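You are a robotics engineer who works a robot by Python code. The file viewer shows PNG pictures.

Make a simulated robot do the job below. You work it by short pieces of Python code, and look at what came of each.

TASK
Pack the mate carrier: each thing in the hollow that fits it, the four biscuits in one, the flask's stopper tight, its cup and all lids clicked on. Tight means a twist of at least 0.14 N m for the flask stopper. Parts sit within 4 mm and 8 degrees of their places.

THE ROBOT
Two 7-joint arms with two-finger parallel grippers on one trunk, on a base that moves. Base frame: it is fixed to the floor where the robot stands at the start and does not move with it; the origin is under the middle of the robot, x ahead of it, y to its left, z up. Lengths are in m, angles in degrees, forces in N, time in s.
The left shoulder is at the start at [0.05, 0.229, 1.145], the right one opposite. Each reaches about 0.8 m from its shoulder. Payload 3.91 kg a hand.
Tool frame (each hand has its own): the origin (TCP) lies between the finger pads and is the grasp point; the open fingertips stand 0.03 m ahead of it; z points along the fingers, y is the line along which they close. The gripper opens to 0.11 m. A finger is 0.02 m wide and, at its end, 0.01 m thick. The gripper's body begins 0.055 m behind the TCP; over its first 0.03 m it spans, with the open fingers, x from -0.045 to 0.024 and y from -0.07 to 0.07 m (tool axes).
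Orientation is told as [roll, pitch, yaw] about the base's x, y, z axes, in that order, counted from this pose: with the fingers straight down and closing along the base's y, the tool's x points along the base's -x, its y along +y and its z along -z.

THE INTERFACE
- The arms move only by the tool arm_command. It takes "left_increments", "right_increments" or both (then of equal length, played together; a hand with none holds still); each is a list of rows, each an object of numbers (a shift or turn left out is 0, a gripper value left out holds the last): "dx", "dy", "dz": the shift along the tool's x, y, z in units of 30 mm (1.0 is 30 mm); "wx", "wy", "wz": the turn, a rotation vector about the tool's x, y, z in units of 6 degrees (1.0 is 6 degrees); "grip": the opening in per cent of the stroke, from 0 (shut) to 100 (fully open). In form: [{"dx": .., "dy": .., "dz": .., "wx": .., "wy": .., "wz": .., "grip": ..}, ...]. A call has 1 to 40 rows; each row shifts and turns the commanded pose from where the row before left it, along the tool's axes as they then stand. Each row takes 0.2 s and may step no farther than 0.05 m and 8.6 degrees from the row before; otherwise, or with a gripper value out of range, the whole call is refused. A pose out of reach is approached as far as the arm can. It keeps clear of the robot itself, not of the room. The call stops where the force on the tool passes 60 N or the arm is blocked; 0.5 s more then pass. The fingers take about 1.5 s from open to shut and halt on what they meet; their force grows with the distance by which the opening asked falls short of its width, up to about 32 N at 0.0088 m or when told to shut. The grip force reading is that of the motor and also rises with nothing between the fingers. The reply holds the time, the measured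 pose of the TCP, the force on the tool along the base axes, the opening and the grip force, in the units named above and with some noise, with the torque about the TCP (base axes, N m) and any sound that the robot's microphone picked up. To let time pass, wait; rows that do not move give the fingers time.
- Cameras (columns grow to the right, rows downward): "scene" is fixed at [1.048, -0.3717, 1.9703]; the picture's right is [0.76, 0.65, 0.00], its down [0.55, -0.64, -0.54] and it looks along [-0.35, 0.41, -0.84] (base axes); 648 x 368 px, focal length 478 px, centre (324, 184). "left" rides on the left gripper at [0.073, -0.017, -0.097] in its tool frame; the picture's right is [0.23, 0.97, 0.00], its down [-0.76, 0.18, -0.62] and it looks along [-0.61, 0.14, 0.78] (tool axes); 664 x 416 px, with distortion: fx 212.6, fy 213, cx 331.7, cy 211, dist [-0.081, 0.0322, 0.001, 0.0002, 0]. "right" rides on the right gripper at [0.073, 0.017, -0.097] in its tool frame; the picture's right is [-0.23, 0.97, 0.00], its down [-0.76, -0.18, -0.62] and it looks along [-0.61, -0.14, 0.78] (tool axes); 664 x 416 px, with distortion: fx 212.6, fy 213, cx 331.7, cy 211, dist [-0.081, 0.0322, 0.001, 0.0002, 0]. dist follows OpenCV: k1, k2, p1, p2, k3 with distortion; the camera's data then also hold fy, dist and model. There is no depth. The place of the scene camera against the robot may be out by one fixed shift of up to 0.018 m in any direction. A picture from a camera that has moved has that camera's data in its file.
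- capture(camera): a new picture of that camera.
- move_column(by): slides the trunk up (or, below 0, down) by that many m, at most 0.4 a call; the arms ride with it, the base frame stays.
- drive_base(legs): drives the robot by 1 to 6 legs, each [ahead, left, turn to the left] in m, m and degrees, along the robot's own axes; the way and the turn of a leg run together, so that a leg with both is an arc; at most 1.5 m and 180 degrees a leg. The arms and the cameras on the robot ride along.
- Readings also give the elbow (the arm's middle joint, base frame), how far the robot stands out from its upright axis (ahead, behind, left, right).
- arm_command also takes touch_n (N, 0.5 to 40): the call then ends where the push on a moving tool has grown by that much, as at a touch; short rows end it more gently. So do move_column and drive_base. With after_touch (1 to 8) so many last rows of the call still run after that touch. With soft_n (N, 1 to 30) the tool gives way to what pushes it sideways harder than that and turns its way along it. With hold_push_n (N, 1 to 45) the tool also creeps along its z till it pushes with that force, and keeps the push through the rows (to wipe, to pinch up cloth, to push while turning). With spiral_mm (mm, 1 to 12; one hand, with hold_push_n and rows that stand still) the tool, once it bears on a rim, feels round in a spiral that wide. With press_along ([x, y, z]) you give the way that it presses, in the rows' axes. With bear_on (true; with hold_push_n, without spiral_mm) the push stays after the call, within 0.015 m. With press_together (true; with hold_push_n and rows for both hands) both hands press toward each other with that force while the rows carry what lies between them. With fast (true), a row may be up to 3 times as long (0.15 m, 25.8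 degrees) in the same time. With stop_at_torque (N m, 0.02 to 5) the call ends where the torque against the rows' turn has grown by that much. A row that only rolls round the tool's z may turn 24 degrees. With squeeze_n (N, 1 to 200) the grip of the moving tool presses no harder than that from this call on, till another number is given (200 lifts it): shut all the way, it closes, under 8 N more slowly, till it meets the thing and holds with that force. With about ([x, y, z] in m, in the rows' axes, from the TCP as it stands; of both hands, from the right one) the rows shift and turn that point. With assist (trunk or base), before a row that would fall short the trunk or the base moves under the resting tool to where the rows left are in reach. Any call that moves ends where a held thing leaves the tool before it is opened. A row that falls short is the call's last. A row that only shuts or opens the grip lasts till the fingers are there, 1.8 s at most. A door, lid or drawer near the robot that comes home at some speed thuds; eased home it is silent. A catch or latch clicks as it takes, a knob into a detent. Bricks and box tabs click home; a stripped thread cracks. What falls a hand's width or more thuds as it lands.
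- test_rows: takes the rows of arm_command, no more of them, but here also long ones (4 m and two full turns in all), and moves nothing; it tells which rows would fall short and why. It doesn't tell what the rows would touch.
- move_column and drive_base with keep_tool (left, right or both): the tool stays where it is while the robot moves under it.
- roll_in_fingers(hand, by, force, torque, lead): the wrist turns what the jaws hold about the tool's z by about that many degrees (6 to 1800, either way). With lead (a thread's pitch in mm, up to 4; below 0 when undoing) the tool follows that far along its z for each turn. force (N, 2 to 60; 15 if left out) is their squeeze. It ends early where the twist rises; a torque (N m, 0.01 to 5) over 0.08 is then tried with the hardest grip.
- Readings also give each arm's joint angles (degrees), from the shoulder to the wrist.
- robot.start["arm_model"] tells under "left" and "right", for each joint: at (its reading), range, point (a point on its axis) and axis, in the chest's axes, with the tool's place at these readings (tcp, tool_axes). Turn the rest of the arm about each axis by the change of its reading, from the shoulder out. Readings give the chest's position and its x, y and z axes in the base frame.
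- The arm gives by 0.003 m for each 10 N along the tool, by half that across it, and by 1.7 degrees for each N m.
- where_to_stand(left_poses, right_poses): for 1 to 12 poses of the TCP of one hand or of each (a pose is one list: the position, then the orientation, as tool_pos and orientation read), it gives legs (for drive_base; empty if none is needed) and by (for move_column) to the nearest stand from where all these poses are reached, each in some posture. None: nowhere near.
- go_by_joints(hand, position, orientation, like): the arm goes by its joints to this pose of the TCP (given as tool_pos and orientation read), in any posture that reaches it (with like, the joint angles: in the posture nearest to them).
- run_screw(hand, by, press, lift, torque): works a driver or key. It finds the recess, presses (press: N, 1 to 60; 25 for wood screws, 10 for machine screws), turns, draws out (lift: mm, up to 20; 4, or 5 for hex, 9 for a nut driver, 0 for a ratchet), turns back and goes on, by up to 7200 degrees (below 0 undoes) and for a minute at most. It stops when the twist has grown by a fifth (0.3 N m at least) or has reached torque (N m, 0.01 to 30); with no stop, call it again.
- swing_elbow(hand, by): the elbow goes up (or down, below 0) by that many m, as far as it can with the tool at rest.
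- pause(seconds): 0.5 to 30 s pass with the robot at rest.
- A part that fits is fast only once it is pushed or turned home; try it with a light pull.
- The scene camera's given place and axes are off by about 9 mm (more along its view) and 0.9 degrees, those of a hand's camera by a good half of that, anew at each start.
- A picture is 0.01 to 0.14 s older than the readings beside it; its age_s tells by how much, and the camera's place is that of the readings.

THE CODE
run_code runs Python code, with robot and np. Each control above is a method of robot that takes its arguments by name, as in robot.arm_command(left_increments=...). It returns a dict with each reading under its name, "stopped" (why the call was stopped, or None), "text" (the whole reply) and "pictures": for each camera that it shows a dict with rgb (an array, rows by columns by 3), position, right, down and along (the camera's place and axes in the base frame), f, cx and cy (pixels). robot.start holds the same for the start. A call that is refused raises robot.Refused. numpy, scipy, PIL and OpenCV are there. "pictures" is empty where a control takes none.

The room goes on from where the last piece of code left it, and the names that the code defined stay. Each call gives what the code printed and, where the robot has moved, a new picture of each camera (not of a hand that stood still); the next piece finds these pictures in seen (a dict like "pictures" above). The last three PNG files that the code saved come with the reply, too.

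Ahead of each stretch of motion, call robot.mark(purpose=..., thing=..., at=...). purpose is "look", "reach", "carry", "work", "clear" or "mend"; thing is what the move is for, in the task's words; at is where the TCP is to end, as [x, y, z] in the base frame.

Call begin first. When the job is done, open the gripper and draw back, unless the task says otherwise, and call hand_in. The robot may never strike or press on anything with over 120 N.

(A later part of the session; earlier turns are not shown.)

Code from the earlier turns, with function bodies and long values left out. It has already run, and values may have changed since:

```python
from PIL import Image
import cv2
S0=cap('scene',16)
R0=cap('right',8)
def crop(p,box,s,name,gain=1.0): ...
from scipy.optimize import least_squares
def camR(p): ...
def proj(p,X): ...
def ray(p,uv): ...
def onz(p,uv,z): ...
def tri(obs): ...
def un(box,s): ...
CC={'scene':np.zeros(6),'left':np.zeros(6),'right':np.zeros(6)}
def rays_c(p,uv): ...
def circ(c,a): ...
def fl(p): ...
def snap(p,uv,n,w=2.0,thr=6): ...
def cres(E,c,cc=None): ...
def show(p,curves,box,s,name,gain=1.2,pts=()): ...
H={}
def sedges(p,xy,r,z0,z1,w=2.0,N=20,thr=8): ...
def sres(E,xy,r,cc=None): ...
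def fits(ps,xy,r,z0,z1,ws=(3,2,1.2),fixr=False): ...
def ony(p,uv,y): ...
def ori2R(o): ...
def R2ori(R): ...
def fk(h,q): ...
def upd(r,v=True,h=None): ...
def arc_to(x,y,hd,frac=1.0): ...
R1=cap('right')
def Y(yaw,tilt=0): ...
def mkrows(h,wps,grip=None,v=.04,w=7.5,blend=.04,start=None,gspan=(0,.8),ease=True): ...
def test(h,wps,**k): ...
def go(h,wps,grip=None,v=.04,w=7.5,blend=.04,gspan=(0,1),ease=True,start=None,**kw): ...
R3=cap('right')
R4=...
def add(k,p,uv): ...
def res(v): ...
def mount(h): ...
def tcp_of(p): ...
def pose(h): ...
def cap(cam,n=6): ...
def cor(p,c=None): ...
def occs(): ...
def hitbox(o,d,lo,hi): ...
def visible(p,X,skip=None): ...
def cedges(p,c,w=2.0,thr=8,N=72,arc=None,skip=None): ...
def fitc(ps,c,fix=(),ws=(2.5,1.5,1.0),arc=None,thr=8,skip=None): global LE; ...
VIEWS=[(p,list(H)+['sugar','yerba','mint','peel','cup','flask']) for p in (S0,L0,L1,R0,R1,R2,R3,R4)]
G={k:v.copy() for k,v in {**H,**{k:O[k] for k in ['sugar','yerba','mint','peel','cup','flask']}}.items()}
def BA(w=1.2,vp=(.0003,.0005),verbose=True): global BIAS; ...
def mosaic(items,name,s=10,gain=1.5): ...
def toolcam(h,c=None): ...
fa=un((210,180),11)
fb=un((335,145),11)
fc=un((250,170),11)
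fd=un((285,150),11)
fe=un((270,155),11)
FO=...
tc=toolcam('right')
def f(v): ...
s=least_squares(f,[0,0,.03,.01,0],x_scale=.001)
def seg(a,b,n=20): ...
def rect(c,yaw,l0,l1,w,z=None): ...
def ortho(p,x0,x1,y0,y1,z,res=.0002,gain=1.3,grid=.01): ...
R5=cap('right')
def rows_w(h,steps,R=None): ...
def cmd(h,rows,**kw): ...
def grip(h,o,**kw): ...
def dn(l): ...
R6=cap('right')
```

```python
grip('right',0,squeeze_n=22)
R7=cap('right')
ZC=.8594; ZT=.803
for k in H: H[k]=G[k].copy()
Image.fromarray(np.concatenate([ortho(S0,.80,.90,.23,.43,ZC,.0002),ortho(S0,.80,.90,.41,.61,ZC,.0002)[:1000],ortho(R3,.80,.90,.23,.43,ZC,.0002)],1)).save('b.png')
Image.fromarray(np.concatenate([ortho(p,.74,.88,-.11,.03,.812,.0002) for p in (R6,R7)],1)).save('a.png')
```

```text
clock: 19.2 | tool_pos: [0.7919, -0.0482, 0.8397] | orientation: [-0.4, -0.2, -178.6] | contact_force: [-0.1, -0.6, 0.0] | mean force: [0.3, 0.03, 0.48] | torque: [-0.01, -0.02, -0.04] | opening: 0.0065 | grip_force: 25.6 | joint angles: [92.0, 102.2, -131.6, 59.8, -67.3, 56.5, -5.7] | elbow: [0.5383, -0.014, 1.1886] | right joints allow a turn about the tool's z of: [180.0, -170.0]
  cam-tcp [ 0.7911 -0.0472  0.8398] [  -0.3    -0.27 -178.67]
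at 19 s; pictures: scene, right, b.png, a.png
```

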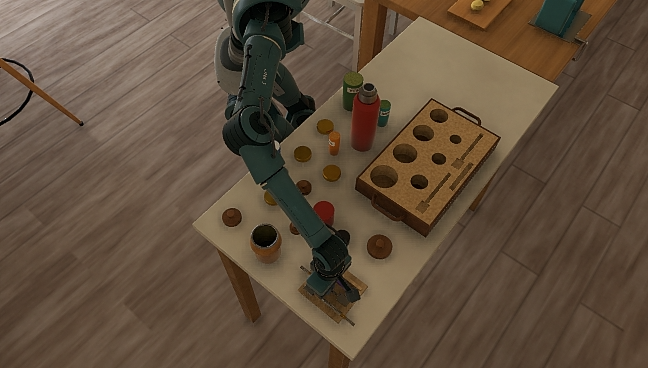

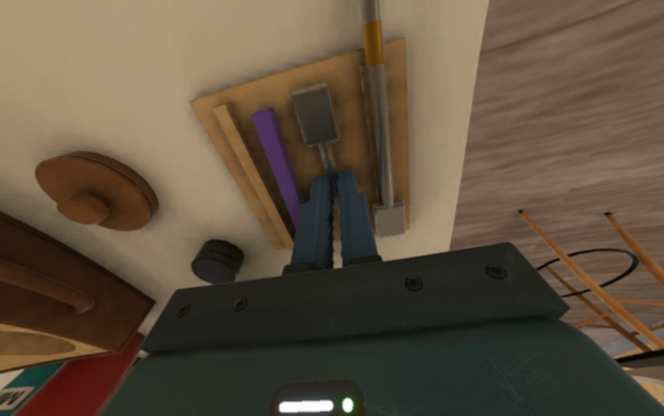

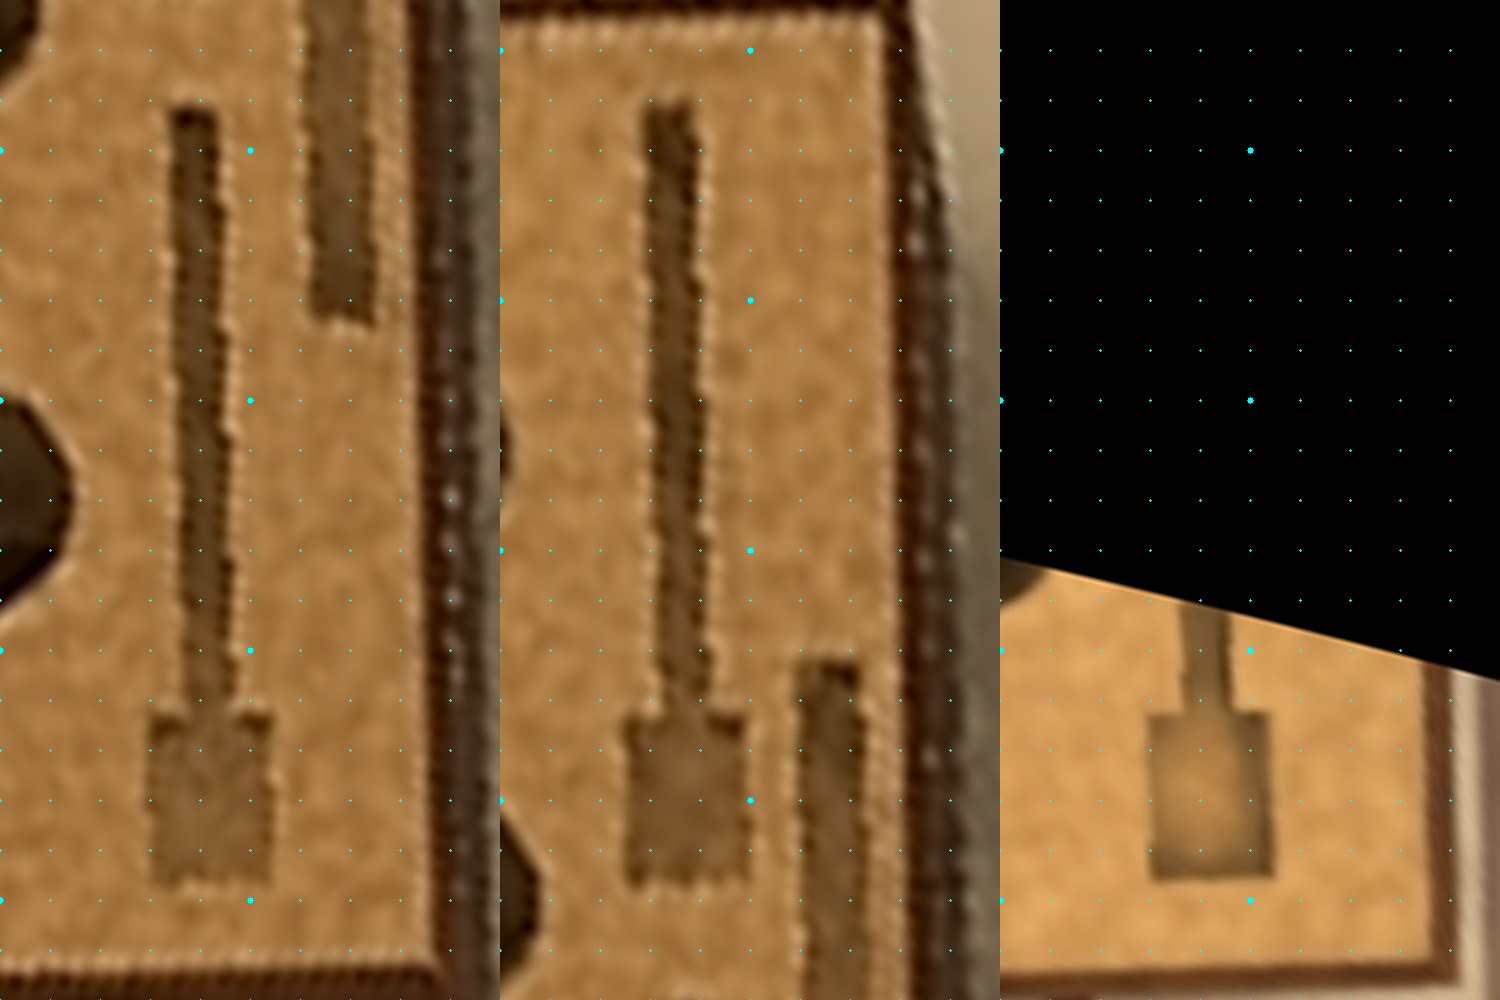

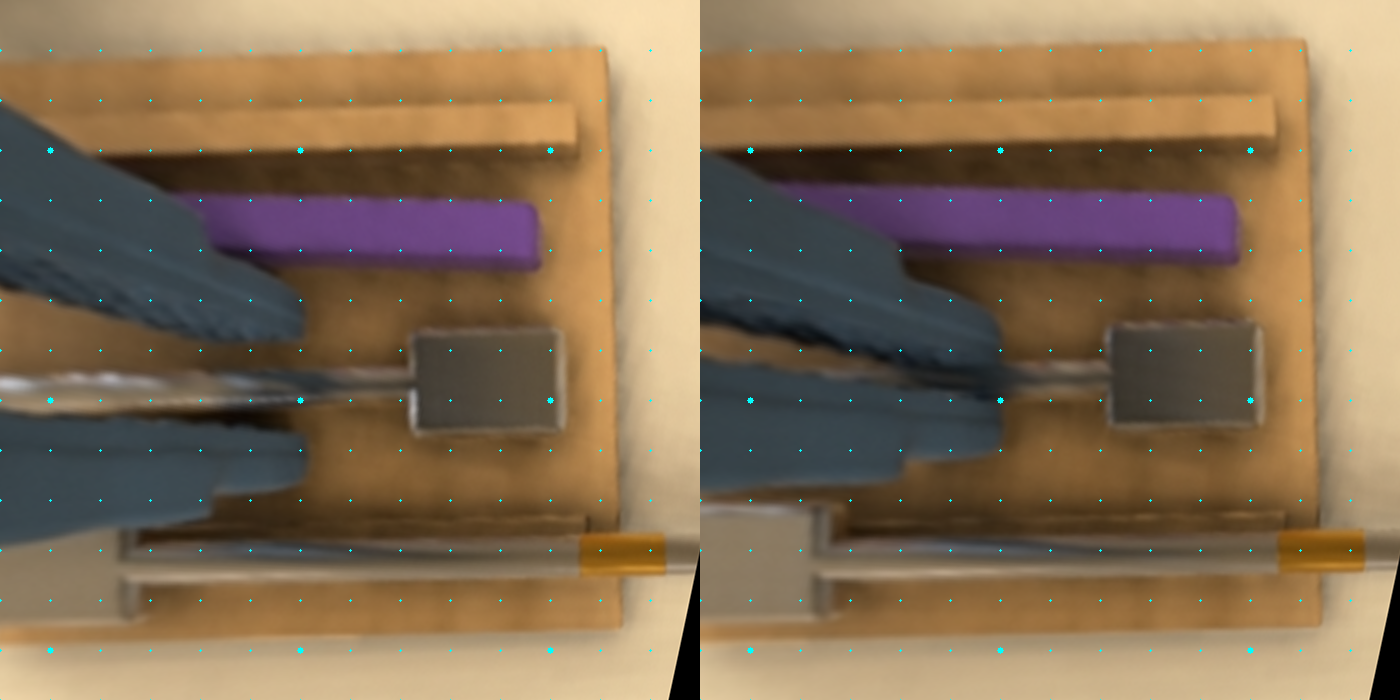

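```python
robot.mark(purpose='carry',thing='straw',at=[0.841,0.3165,0.889])
P,R=pose('right')
go('right',[(P+[0,0,.03],Y(-178.6))],v=.02)
R8=cap('right')
mosaic([(R7,(280,70,380,220)),(R8,(280,70,380,220))],'a.png',7)
```

```text
clock: 20.4 | tool_pos: [0.7905, -0.0483, 0.8698] | orientation: [0.1, 0.1, -178.7] | contact_force: [0.0, -0.2, -0.2] | torque: [-0.02, -0.01, -0.01] | opening: 0.0065 | grip_force: 25.1 | joint angles: [88.7, 106.2, -120.7, 64.0, -74.4, 61.7, -2.4] | elbow: [0.5245, -0.0238, 1.1966] | right joints allow a turn about the tool's z of: [170.0, -170.0]
  rows 4 err mm [-0.3 -0.5 -2. ] deg [-0.09 -0.18 -0.03]
at 20 s; pictures: scene, right, a.png
```

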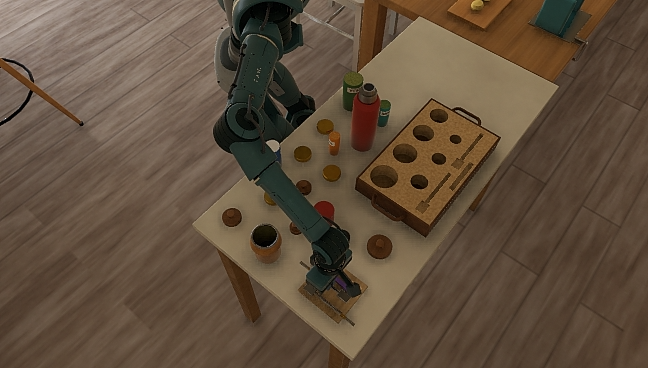

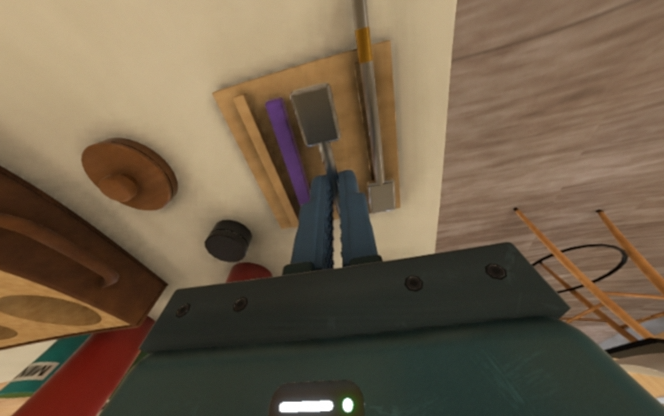

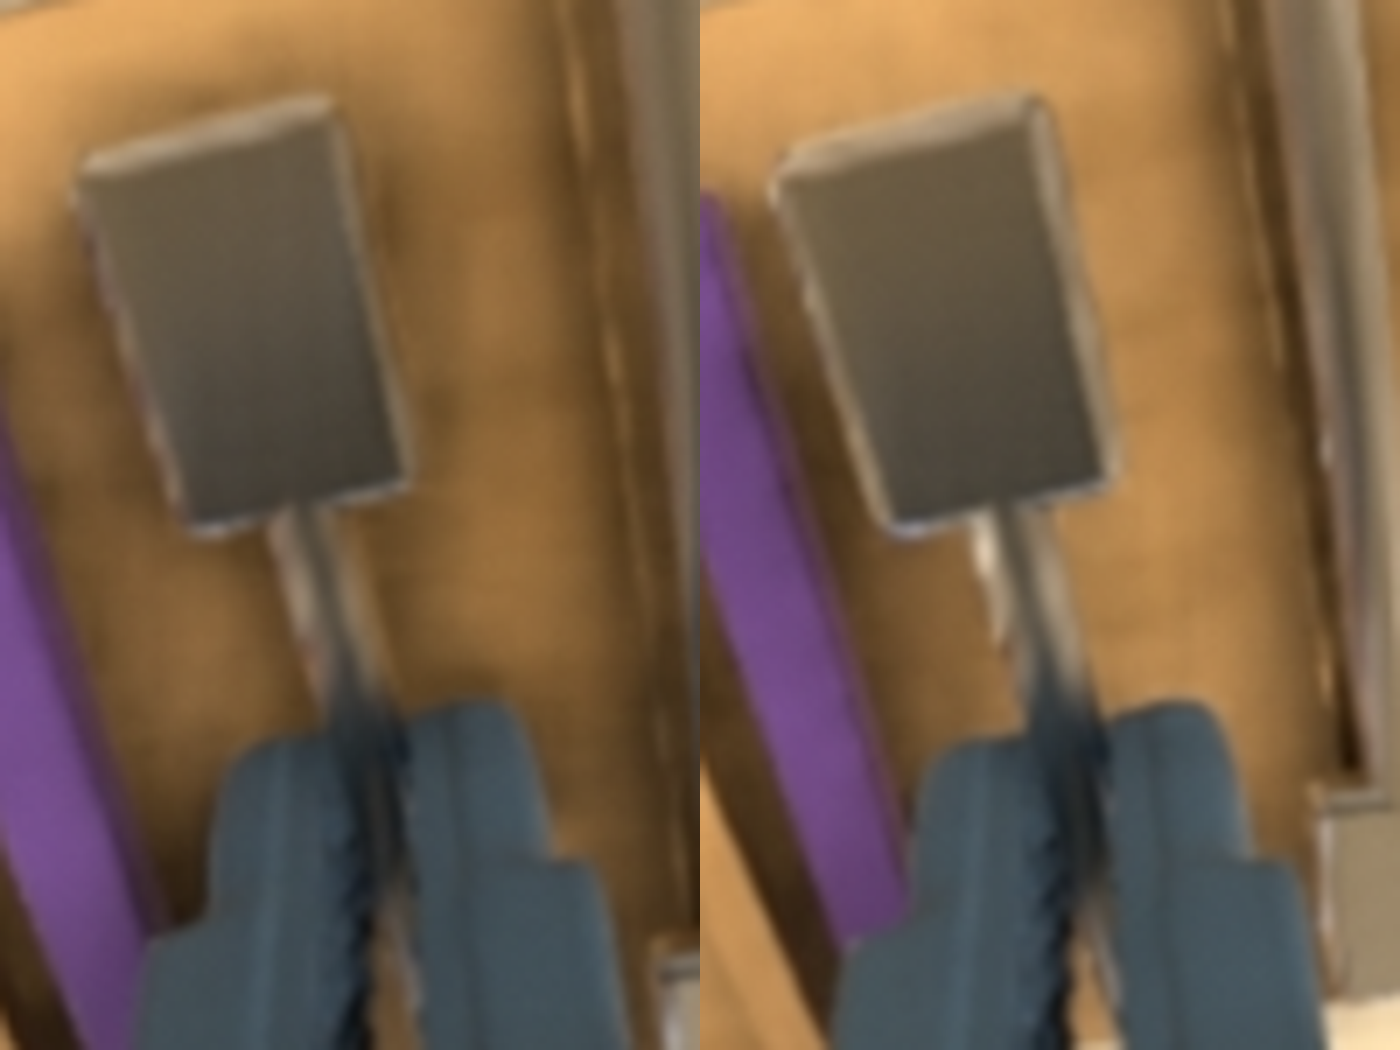

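```python
W=[([.80,-.02,.925],Y(-186)),([.8409,.29,.93],Y(-265)),([.8409,.3164,.902],Y(-268.55))]
test('right',W)
go('right',W,blend=.03)
R9=cap('right');S9=cap('scene')
def toolo(p,z,x0=-.11,x1=.11,y0=-.04,y1=.04,res=.0002,gain=1.3):
    t,M=mount(p['cam']); q=dict(p); Fm=np.diag([1.,-1,-1]); q.update(position=Fm@t,right=Fm@M[0],down=Fm@M[1],along=Fm@M[2])
    return ortho(q,x0,x1,y0,y1,-z,res,gain)   # right = tool +x, up = tool -y
Image.fromarray(np.concatenate([toolo(R9,.026,-.11,.09,-.06,.06),toolo(R9,tcp_of(R9)[0][2]-ZC,-.11,.09,-.06,.06)],0)).save('a.png')
```

```text
16 every row is in reach
clock: 23.9 | tool_pos: [0.8426, 0.3159, 0.9038] | orientation: [-0.4, -0.1, 91.2] | contact_force: [0.4, -0.3, -0.2] | torque: [-0.02, -0.01, -0.01] | opening: 0.0065 | grip_force: 26.0 | joint angles: [83.7, 72.9, -102.8, 77.7, -87.9, 71.0, 138.4] | elbow: [0.6397, 0.1092, 1.1906] | right joints allow a turn about the tool's z of: [30.0, -310.0]
  rows 16 err mm [0.8 0.2 1.7] deg [ 0.15 -0.34  0.01]
at 24 s; pictures: scene, right, a.png
```

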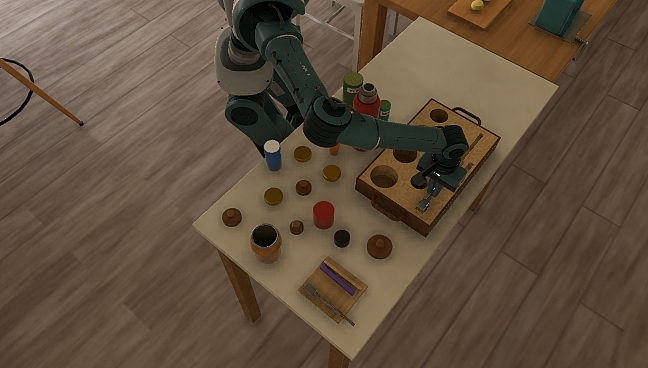

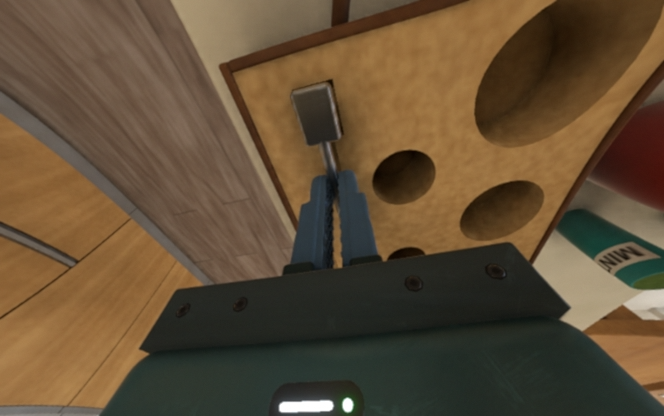

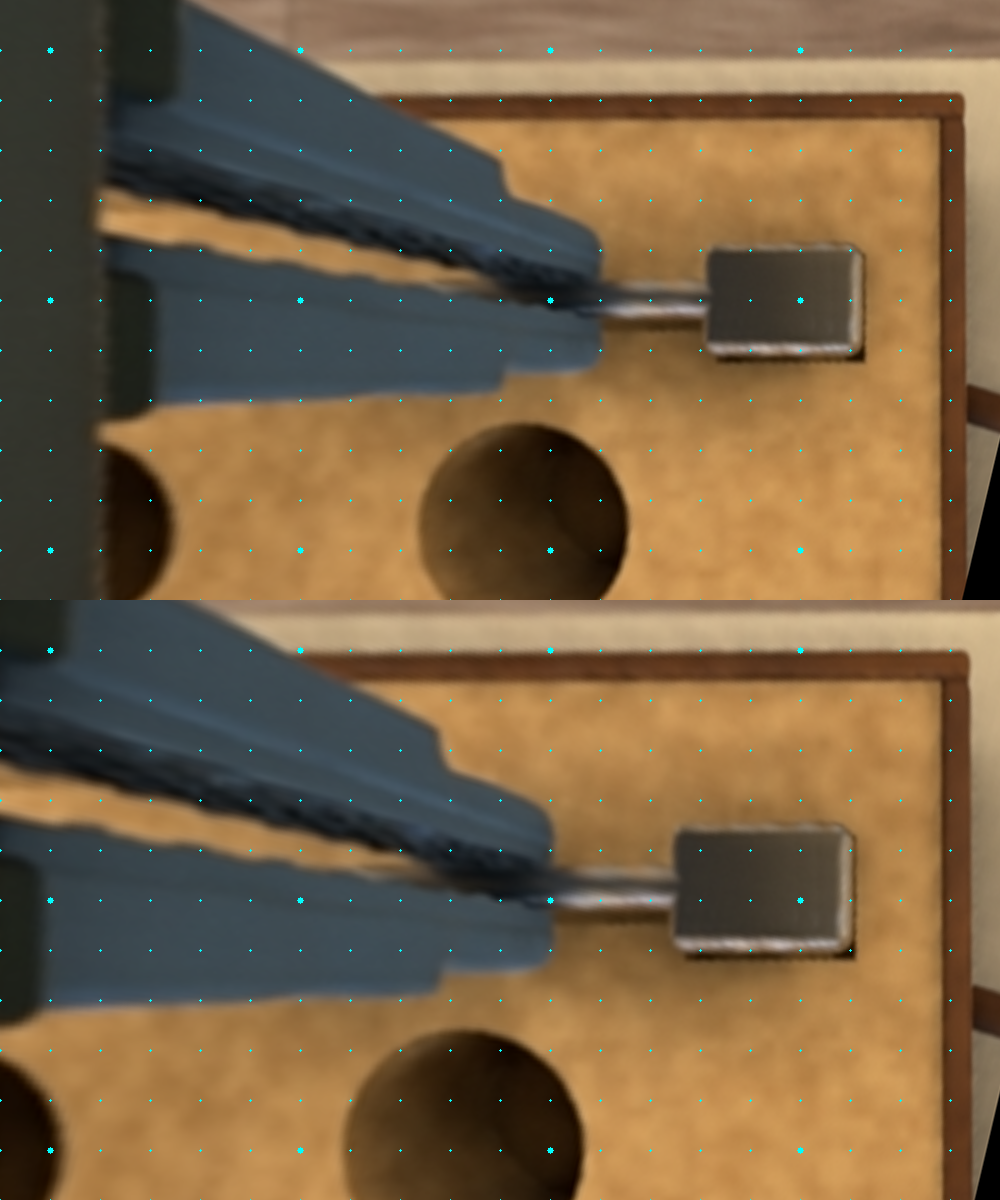

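```python
VIEWS.append((R9,list(H)))
BA(2.5,vp=(.0006,.0007),verbose=False);BA(1.2,vp=(.0006,.0007))
for k in H: H[k]=G[k].copy()
ZC=np.mean([c[2] for c in H.values()])
def locate(p,feats,ws=(3,1.5,1.0),v=True):
    """true pose of the picture in the map, from known circles; returns shifted picture"""
    q=dict(p); d=np.zeros(6); R=camR(p)
    for w in ws:
        q['position']=p['position']+R.T@d[:3]
        Es={k:cedges(q,c,w,N=60,skip=k) for k,c in feats.items()}; Es={k:E for k,E in Es.items() if len(E['sc'])>12}
        for E in Es.values(): E['p']=p
        def f(d):
            e=np.concatenate([(cres(E,feats[k],CC[p['cam']]+d)+(.22 if k[0]=='h' else 0)) for k,E in Es.items()])/.4
            return np.r_[np.sign(e)*np.sqrt(np.log1p(e*e/w**2))*w,d[:3]/.001,d[3:]/.0005]
        s=least_squares(f,d,x_scale=.001); d=s.x
    q['position']=p['position']+R.T@d[:3]; q['right'],q['down'],q['along']=cv2.Rodrigues(d[3:].copy())[0].T@R
    P,Rt=tcp_of(q)
    if v: print('located by',{k:len(E['sc']) for k,E in Es.items()},'shift mm',(R.T@d[:3]*1000).round(2),'tcp',P,R2ori(Rt).round(2),'res',np.median(np.abs(s.fun)).round(2))
    return q
q9=locate(R9,H)
tc=toolcam('right'); print(least_squares(f,[0,0,.03,.01,0],x_scale=.001).x*1000)
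Image.fromarray(np.concatenate([ortho(p,.80,.90,.23,.43,ZC,.0002) for p in (S0,locate(R3,H),q9)],1)).save('b.png')
```

```text
scene [-3.5  15.84 14.94] [-0.262  0.441 -0.407] [2.43 2.8  2.57 1.9  1.91 1.19]
left [-1.51  0.34 -0.82] [ 0.091 -0.37  -0.116] [0.76 1.67 2.02 1.6  1.2  1.14]
right [-1.53 -1.76 -2.86] [-0.271 -0.176 -0.013] [0.43 1.58 1.97 1.11 0.85 0.91]
bias [-0.0636 -0.2068 -0.2739] med 0.09030204996158842
[[-0.01  0.03  0.01 -0.02  0.03 -0.02]
 [-0.2  -0.16 -0.44  0.17 -0.02 -0.13]
 [ 0.14  0.17  0.42 -0.14 -0.07  0.1 ]
 [ 0.09  0.2   0.72 -0.4  -0.11 -0.24]
 [ 0.16  0.67 -0.65 -0.36  0.65 -0.5 ]
 [-0.02 -0.26  0.33  0.13  0.06 -0.06]
 [-0.39  0.08 -0.3   0.2  -0.44  0.43]
 [-0.16 -0.02 -0.15  0.04 -0.11  0.04]
 [ 0.27 -0.74 -0.01  0.32 -0.08  0.34]]
h1 [0.708  0.2815 0.8597 0.0383] [0.36 0.35 2.53 0.16]
h2 [0.7049 0.3835 0.8598 0.0348] [0.4  0.39 2.53 0.19]
h3 [0.7024 0.4785 0.8598 0.0311] [0.47 0.41 2.53 0.31]
h4 [0.7    0.5636 0.8598 0.0276] [0.54 0.47 2.53 0.37]
h5 [0.7906 0.3309 0.8598 0.0241] [0.4  0.39 2.53 0.18]
h6 [0.7877 0.4307 0.8597 0.0203] [0.49 0.43 2.53 0.32]
h7 [0.7852 0.5208 0.8598 0.0166] [0.56 0.5  2.53 0.51]
sugar [0.4256 0.136  0.893  0.0214] [0.36 0.39 2.51 0.15]
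yerba [0.4457 0.4663 0.9171 0.0295] [0.42 0.4  2.51 0.17]
mint [0.5628 0.471  0.8854 0.0184] [0.45 0.39 2.52 0.21]
peel [0.5243 0.2879 0.8792 0.0154] [0.36 0.35 2.51 0.18]
cup [0.652  0.0934 0.8563 0.0281] [0.39 0.4  2.54 0.24]
flask [0.565  0.3706 1.0382 0.0132] [0.39 0.37 2.51 0.18]
located by {'h1': 32, 'h2': 34, 'h5': 54} shift mm [-0.43 -0.51 -0.66] tcp [0.8412 0.3161 0.903 ] [-0.32 -0.14 91.45] res 0.22
[ 0.3527  0.4552 27.3867  9.5604  0.9958]
located by {'h1': 60, 'h5': 20} shift mm [-0.41  0.19  1.16] tcp [0.6781 0.2193 1.1179] [ -0.2    0.04 -89.85] res 0.26
at 24 s; pictures: b.png
```

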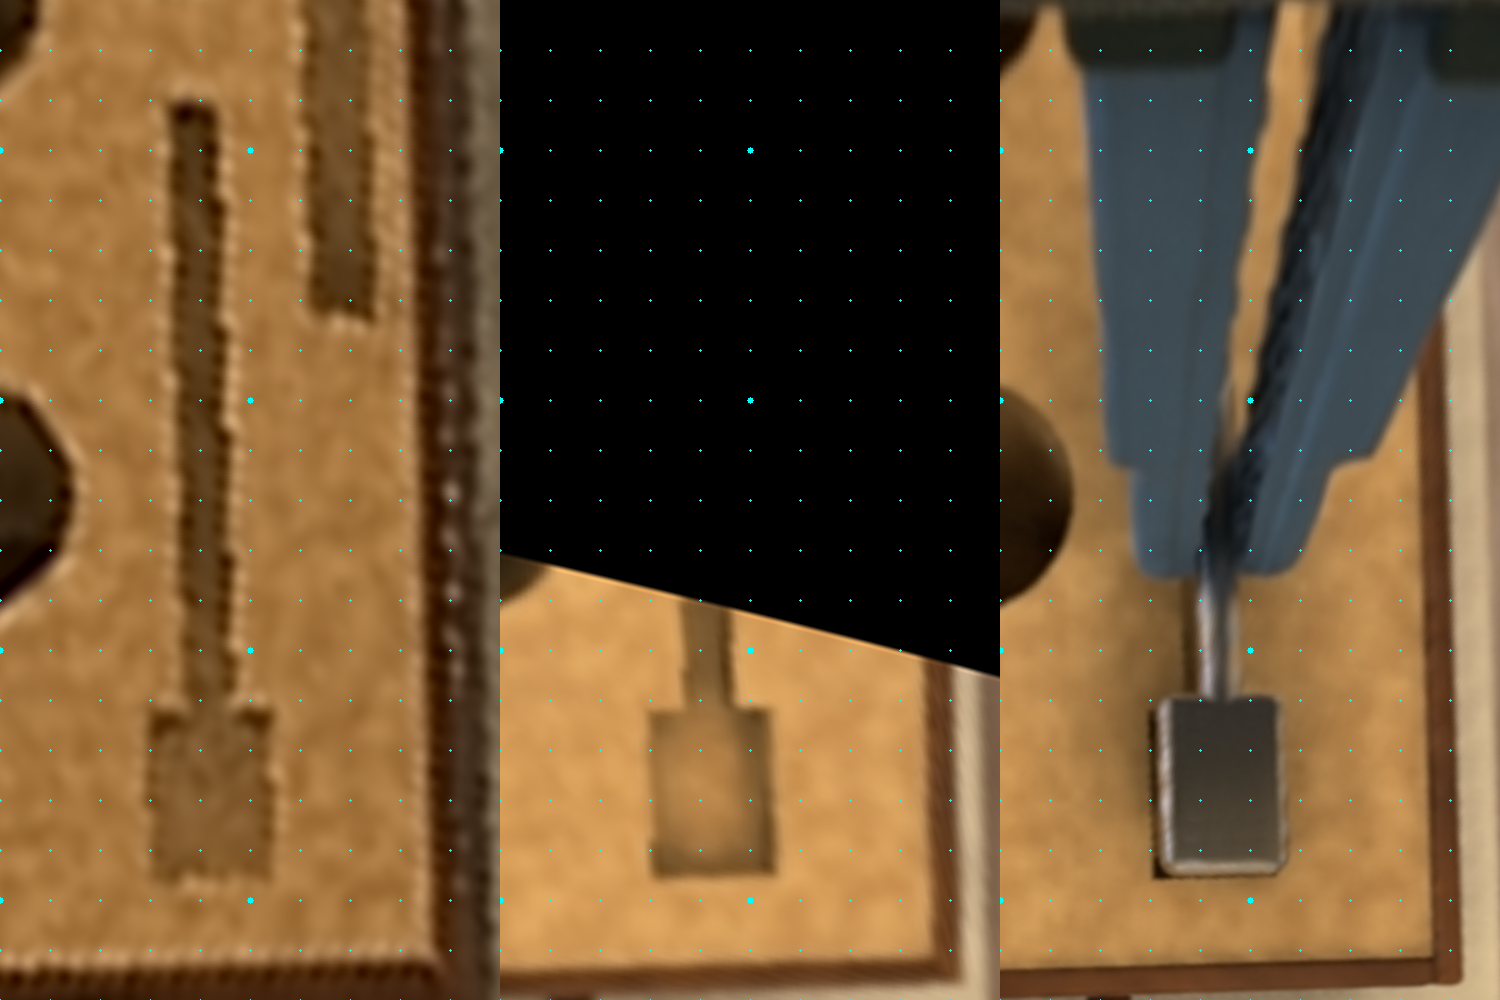

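```python
r=cmd('right',rows_w('right',[[.0003,.0018,-.004],[.0001,.0009,-.004],[0,0,-.003]]))
R10=cap('right'); q=locate(R10,H); S10=cap('scene')
P,R=tcp_of(q); print('head',P+R@[.0473,.0006,.026])
Image.fromarray(np.concatenate([ortho(S10,.80,.90,.23,.43,ZC+.005,.0002),ortho(q,.80,.90,.23,.43,ZC,.0002),ortho(q,.80,.90,.23,.43,P[2]-.026,.0002)],1)).save('b.png')
```

```text
clock: 24.9 | tool_pos: [0.8422, 0.318, 0.892] | orientation: [-0.3, -0.1, 91.4] | contact_force: [0.2, 0.5, -0.5] | torque: [-0.01, -0.02, 0.03] | opening: 0.0065 | grip_force: 25.7 | joint angles: [82.2, 71.8, -103.0, 76.5, -87.7, 69.3, 138.3] | elbow: [0.6428, 0.1165, 1.1861] | right joints allow a turn about the tool's z of: [30.0, -310.0]
  cam-tcp [0.8416 0.3184 0.8908] [-0.28 -0.08 91.51]
located by {'h1': 28, 'h2': 28, 'h5': 56} shift mm [0.37 0.61 0.79] tcp [0.842  0.319  0.8916] [-0.27 -0.09 91.52] res 0.21
head [0.8427 0.2718 0.8655]
at 25 s; pictures: scene, right, b.png
```

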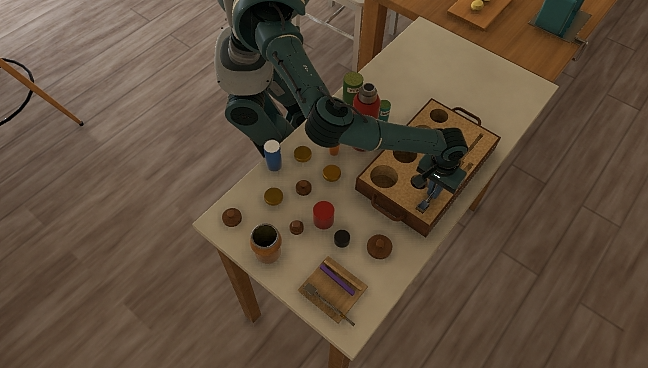

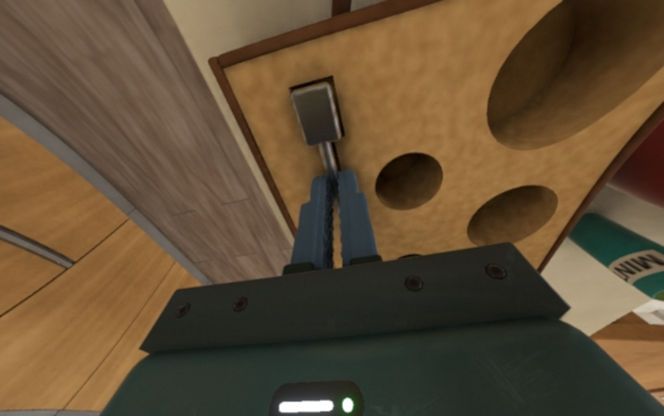

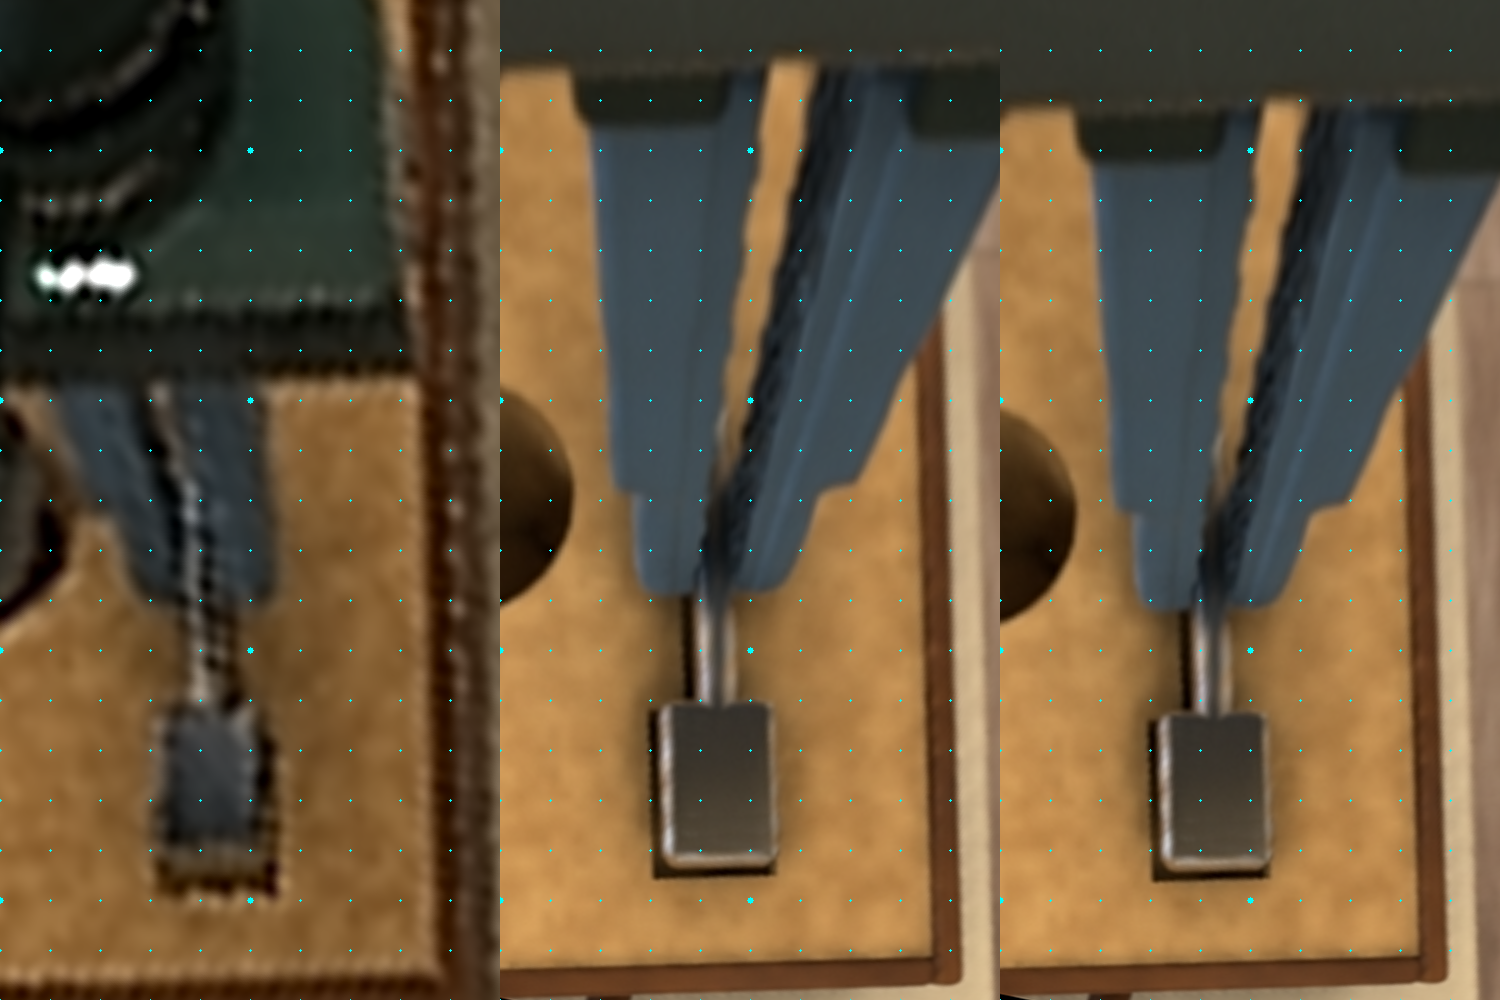

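```python
r=cmd('right',rows_w('right',[[-.0003,-.0003,-.001]]+dn([1]*6+[-1.0])),touch_n=2.5,after_touch=1)
R11=cap('right'); q=locate(R11,H)
P,R=tcp_of(q); print('head',P+R@[.0473,.0006,.026])
mosaic([(R10,(280,70,380,220)),(R11,(280,70,380,220))],'a.png',7)
```

```text
clock: 27.0 | tool_pos: [0.8419, 0.3189, 0.8884] | orientation: [-0.3, -0.1, 91.4] | contact_force: [-1.1, -0.6, 0.4] | torque: [0.01, -0.03, 0.02] | opening: 0.0065 | grip_force: 26.2 | joint angles: [81.6, 71.5, -103.0, 76.2, -87.7, 68.7, 138.2] | elbow: [0.641, 0.1178, 1.1833] | right joints allow a turn about the tool's z of: [30.0, -310.0] | stopped in row 8 (right hand): the force on the tool changed by as much as was asked; the commanded pose now lies on the row's line, as far along as the tool got
  cam-tcp [0.8422 0.3188 0.8865] [-0.31 -0.07 91.44]
located by {'h1': 27, 'h2': 26, 'h5': 56} shift mm [-0.2   0.55  0.67] tcp [0.8419 0.3193 0.8872] [-0.3  -0.08 91.47] res 0.25
head [0.8427 0.2721 0.8611]
at 27 s; pictures: scene, right, a.png
```

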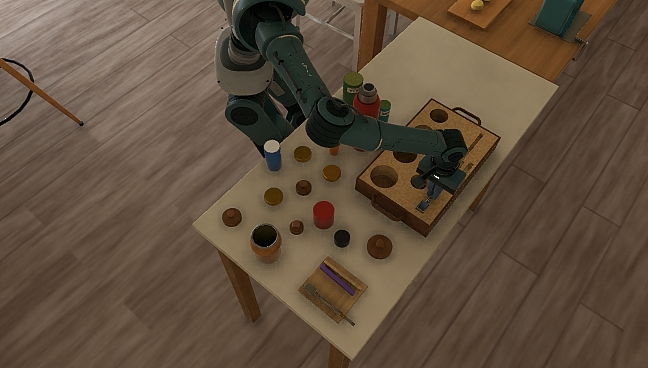

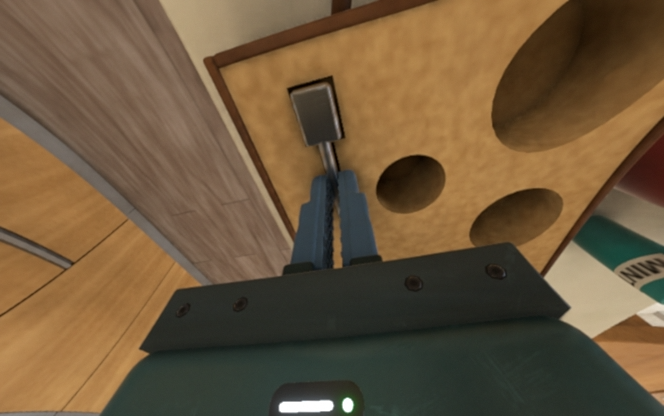

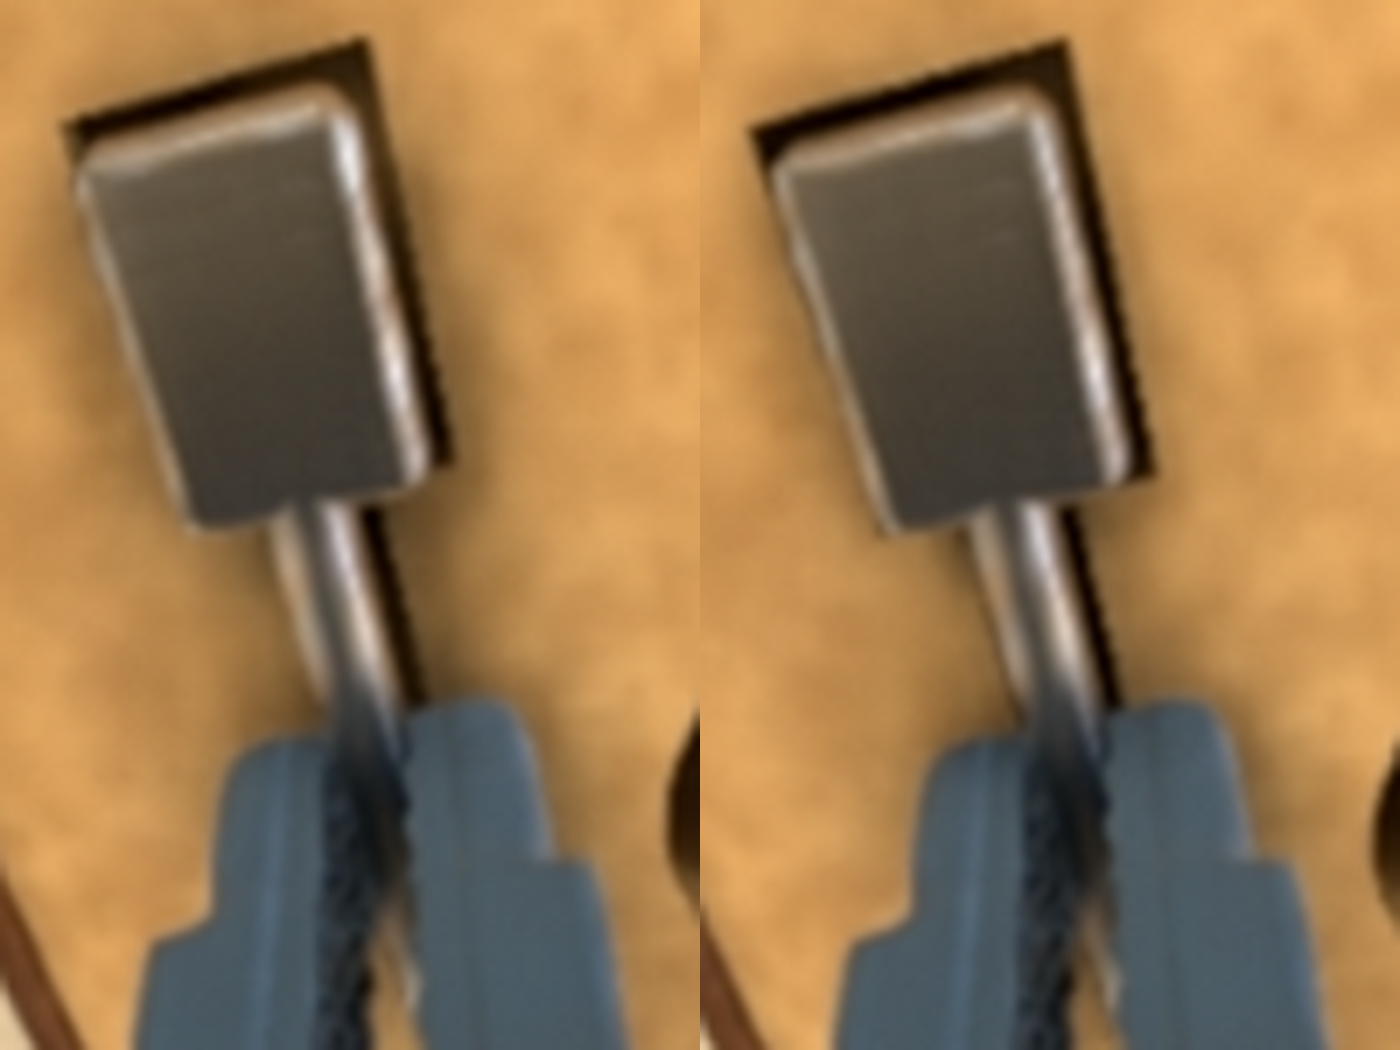

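```python
FT=.0275
robot.mark(purpose='clear',thing='straw',at=[0.84,0.31,0.93])
grip('right',.018)
go('right',[([.842,.319,.90],None),([.84,.31,.93],None)],v=.025)
R12=cap('right'); q=locate(R12,H); S12=cap('scene')
Image.fromarray(np.concatenate([ortho(S12,.80,.90,.23,.43,ZC,.0002),ortho(q,.80,.90,.23,.43,ZC,.0002)],1)).save('b.png')
Image.fromarray(np.concatenate([ortho(p,.73,.91,-.11,-.05,.822,.00015) for p in (R4,R5,R8)],0)).save('a.png')
```

```text
clock: 27.6 | tool_pos: [0.842, 0.3191, 0.8884] | orientation: [0.2, 0.2, 91.4] | contact_force: [-0.6, 1.0, 0.0] | mean force: [-0.1, 0.09, 0.15] | torque: [-0.06, -0.02, -0.01] | opening: 0.0187 | grip_force: 0.2 | joint angles: [81.6, 71.1, -103.0, 75.6, -87.4, 69.2, 138.0] | elbow: [0.6459, 0.1193, 1.1828] | right joints allow a turn about the tool's z of: [30.0, -310.0]
  cam-tcp [0.842  0.319  0.8868] [ 0.1   0.27 91.43]
clock: 28.8 | tool_pos: [0.8407, 0.3089, 0.9318] | orientation: [0.1, 0.2, 91.4] | contact_force: [-0.4, 0.6, -0.8] | torque: [0.0, 0.02, -0.02] | opening: 0.0187 | grip_force: 0.1 | joint angles: [85.9, 75.1, -100.5, 79.8, -88.5, 75.7, 138.3] | elbow: [0.6391, 0.1004, 1.1949] | right joints allow a turn about the tool's z of: [30.0, -310.0]
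  rows 4 err mm [ 0.1 -0.1  0.1] deg 
located by {'h1': 42, 'h2': 50, 'h5': 45} shift mm [-0.09 -0.4   0.11] tcp [0.84   0.3095 0.9302] [ 0.06  0.15 91.51] res 0.19
at 29 s; pictures: scene, right, b.png, a.png
```

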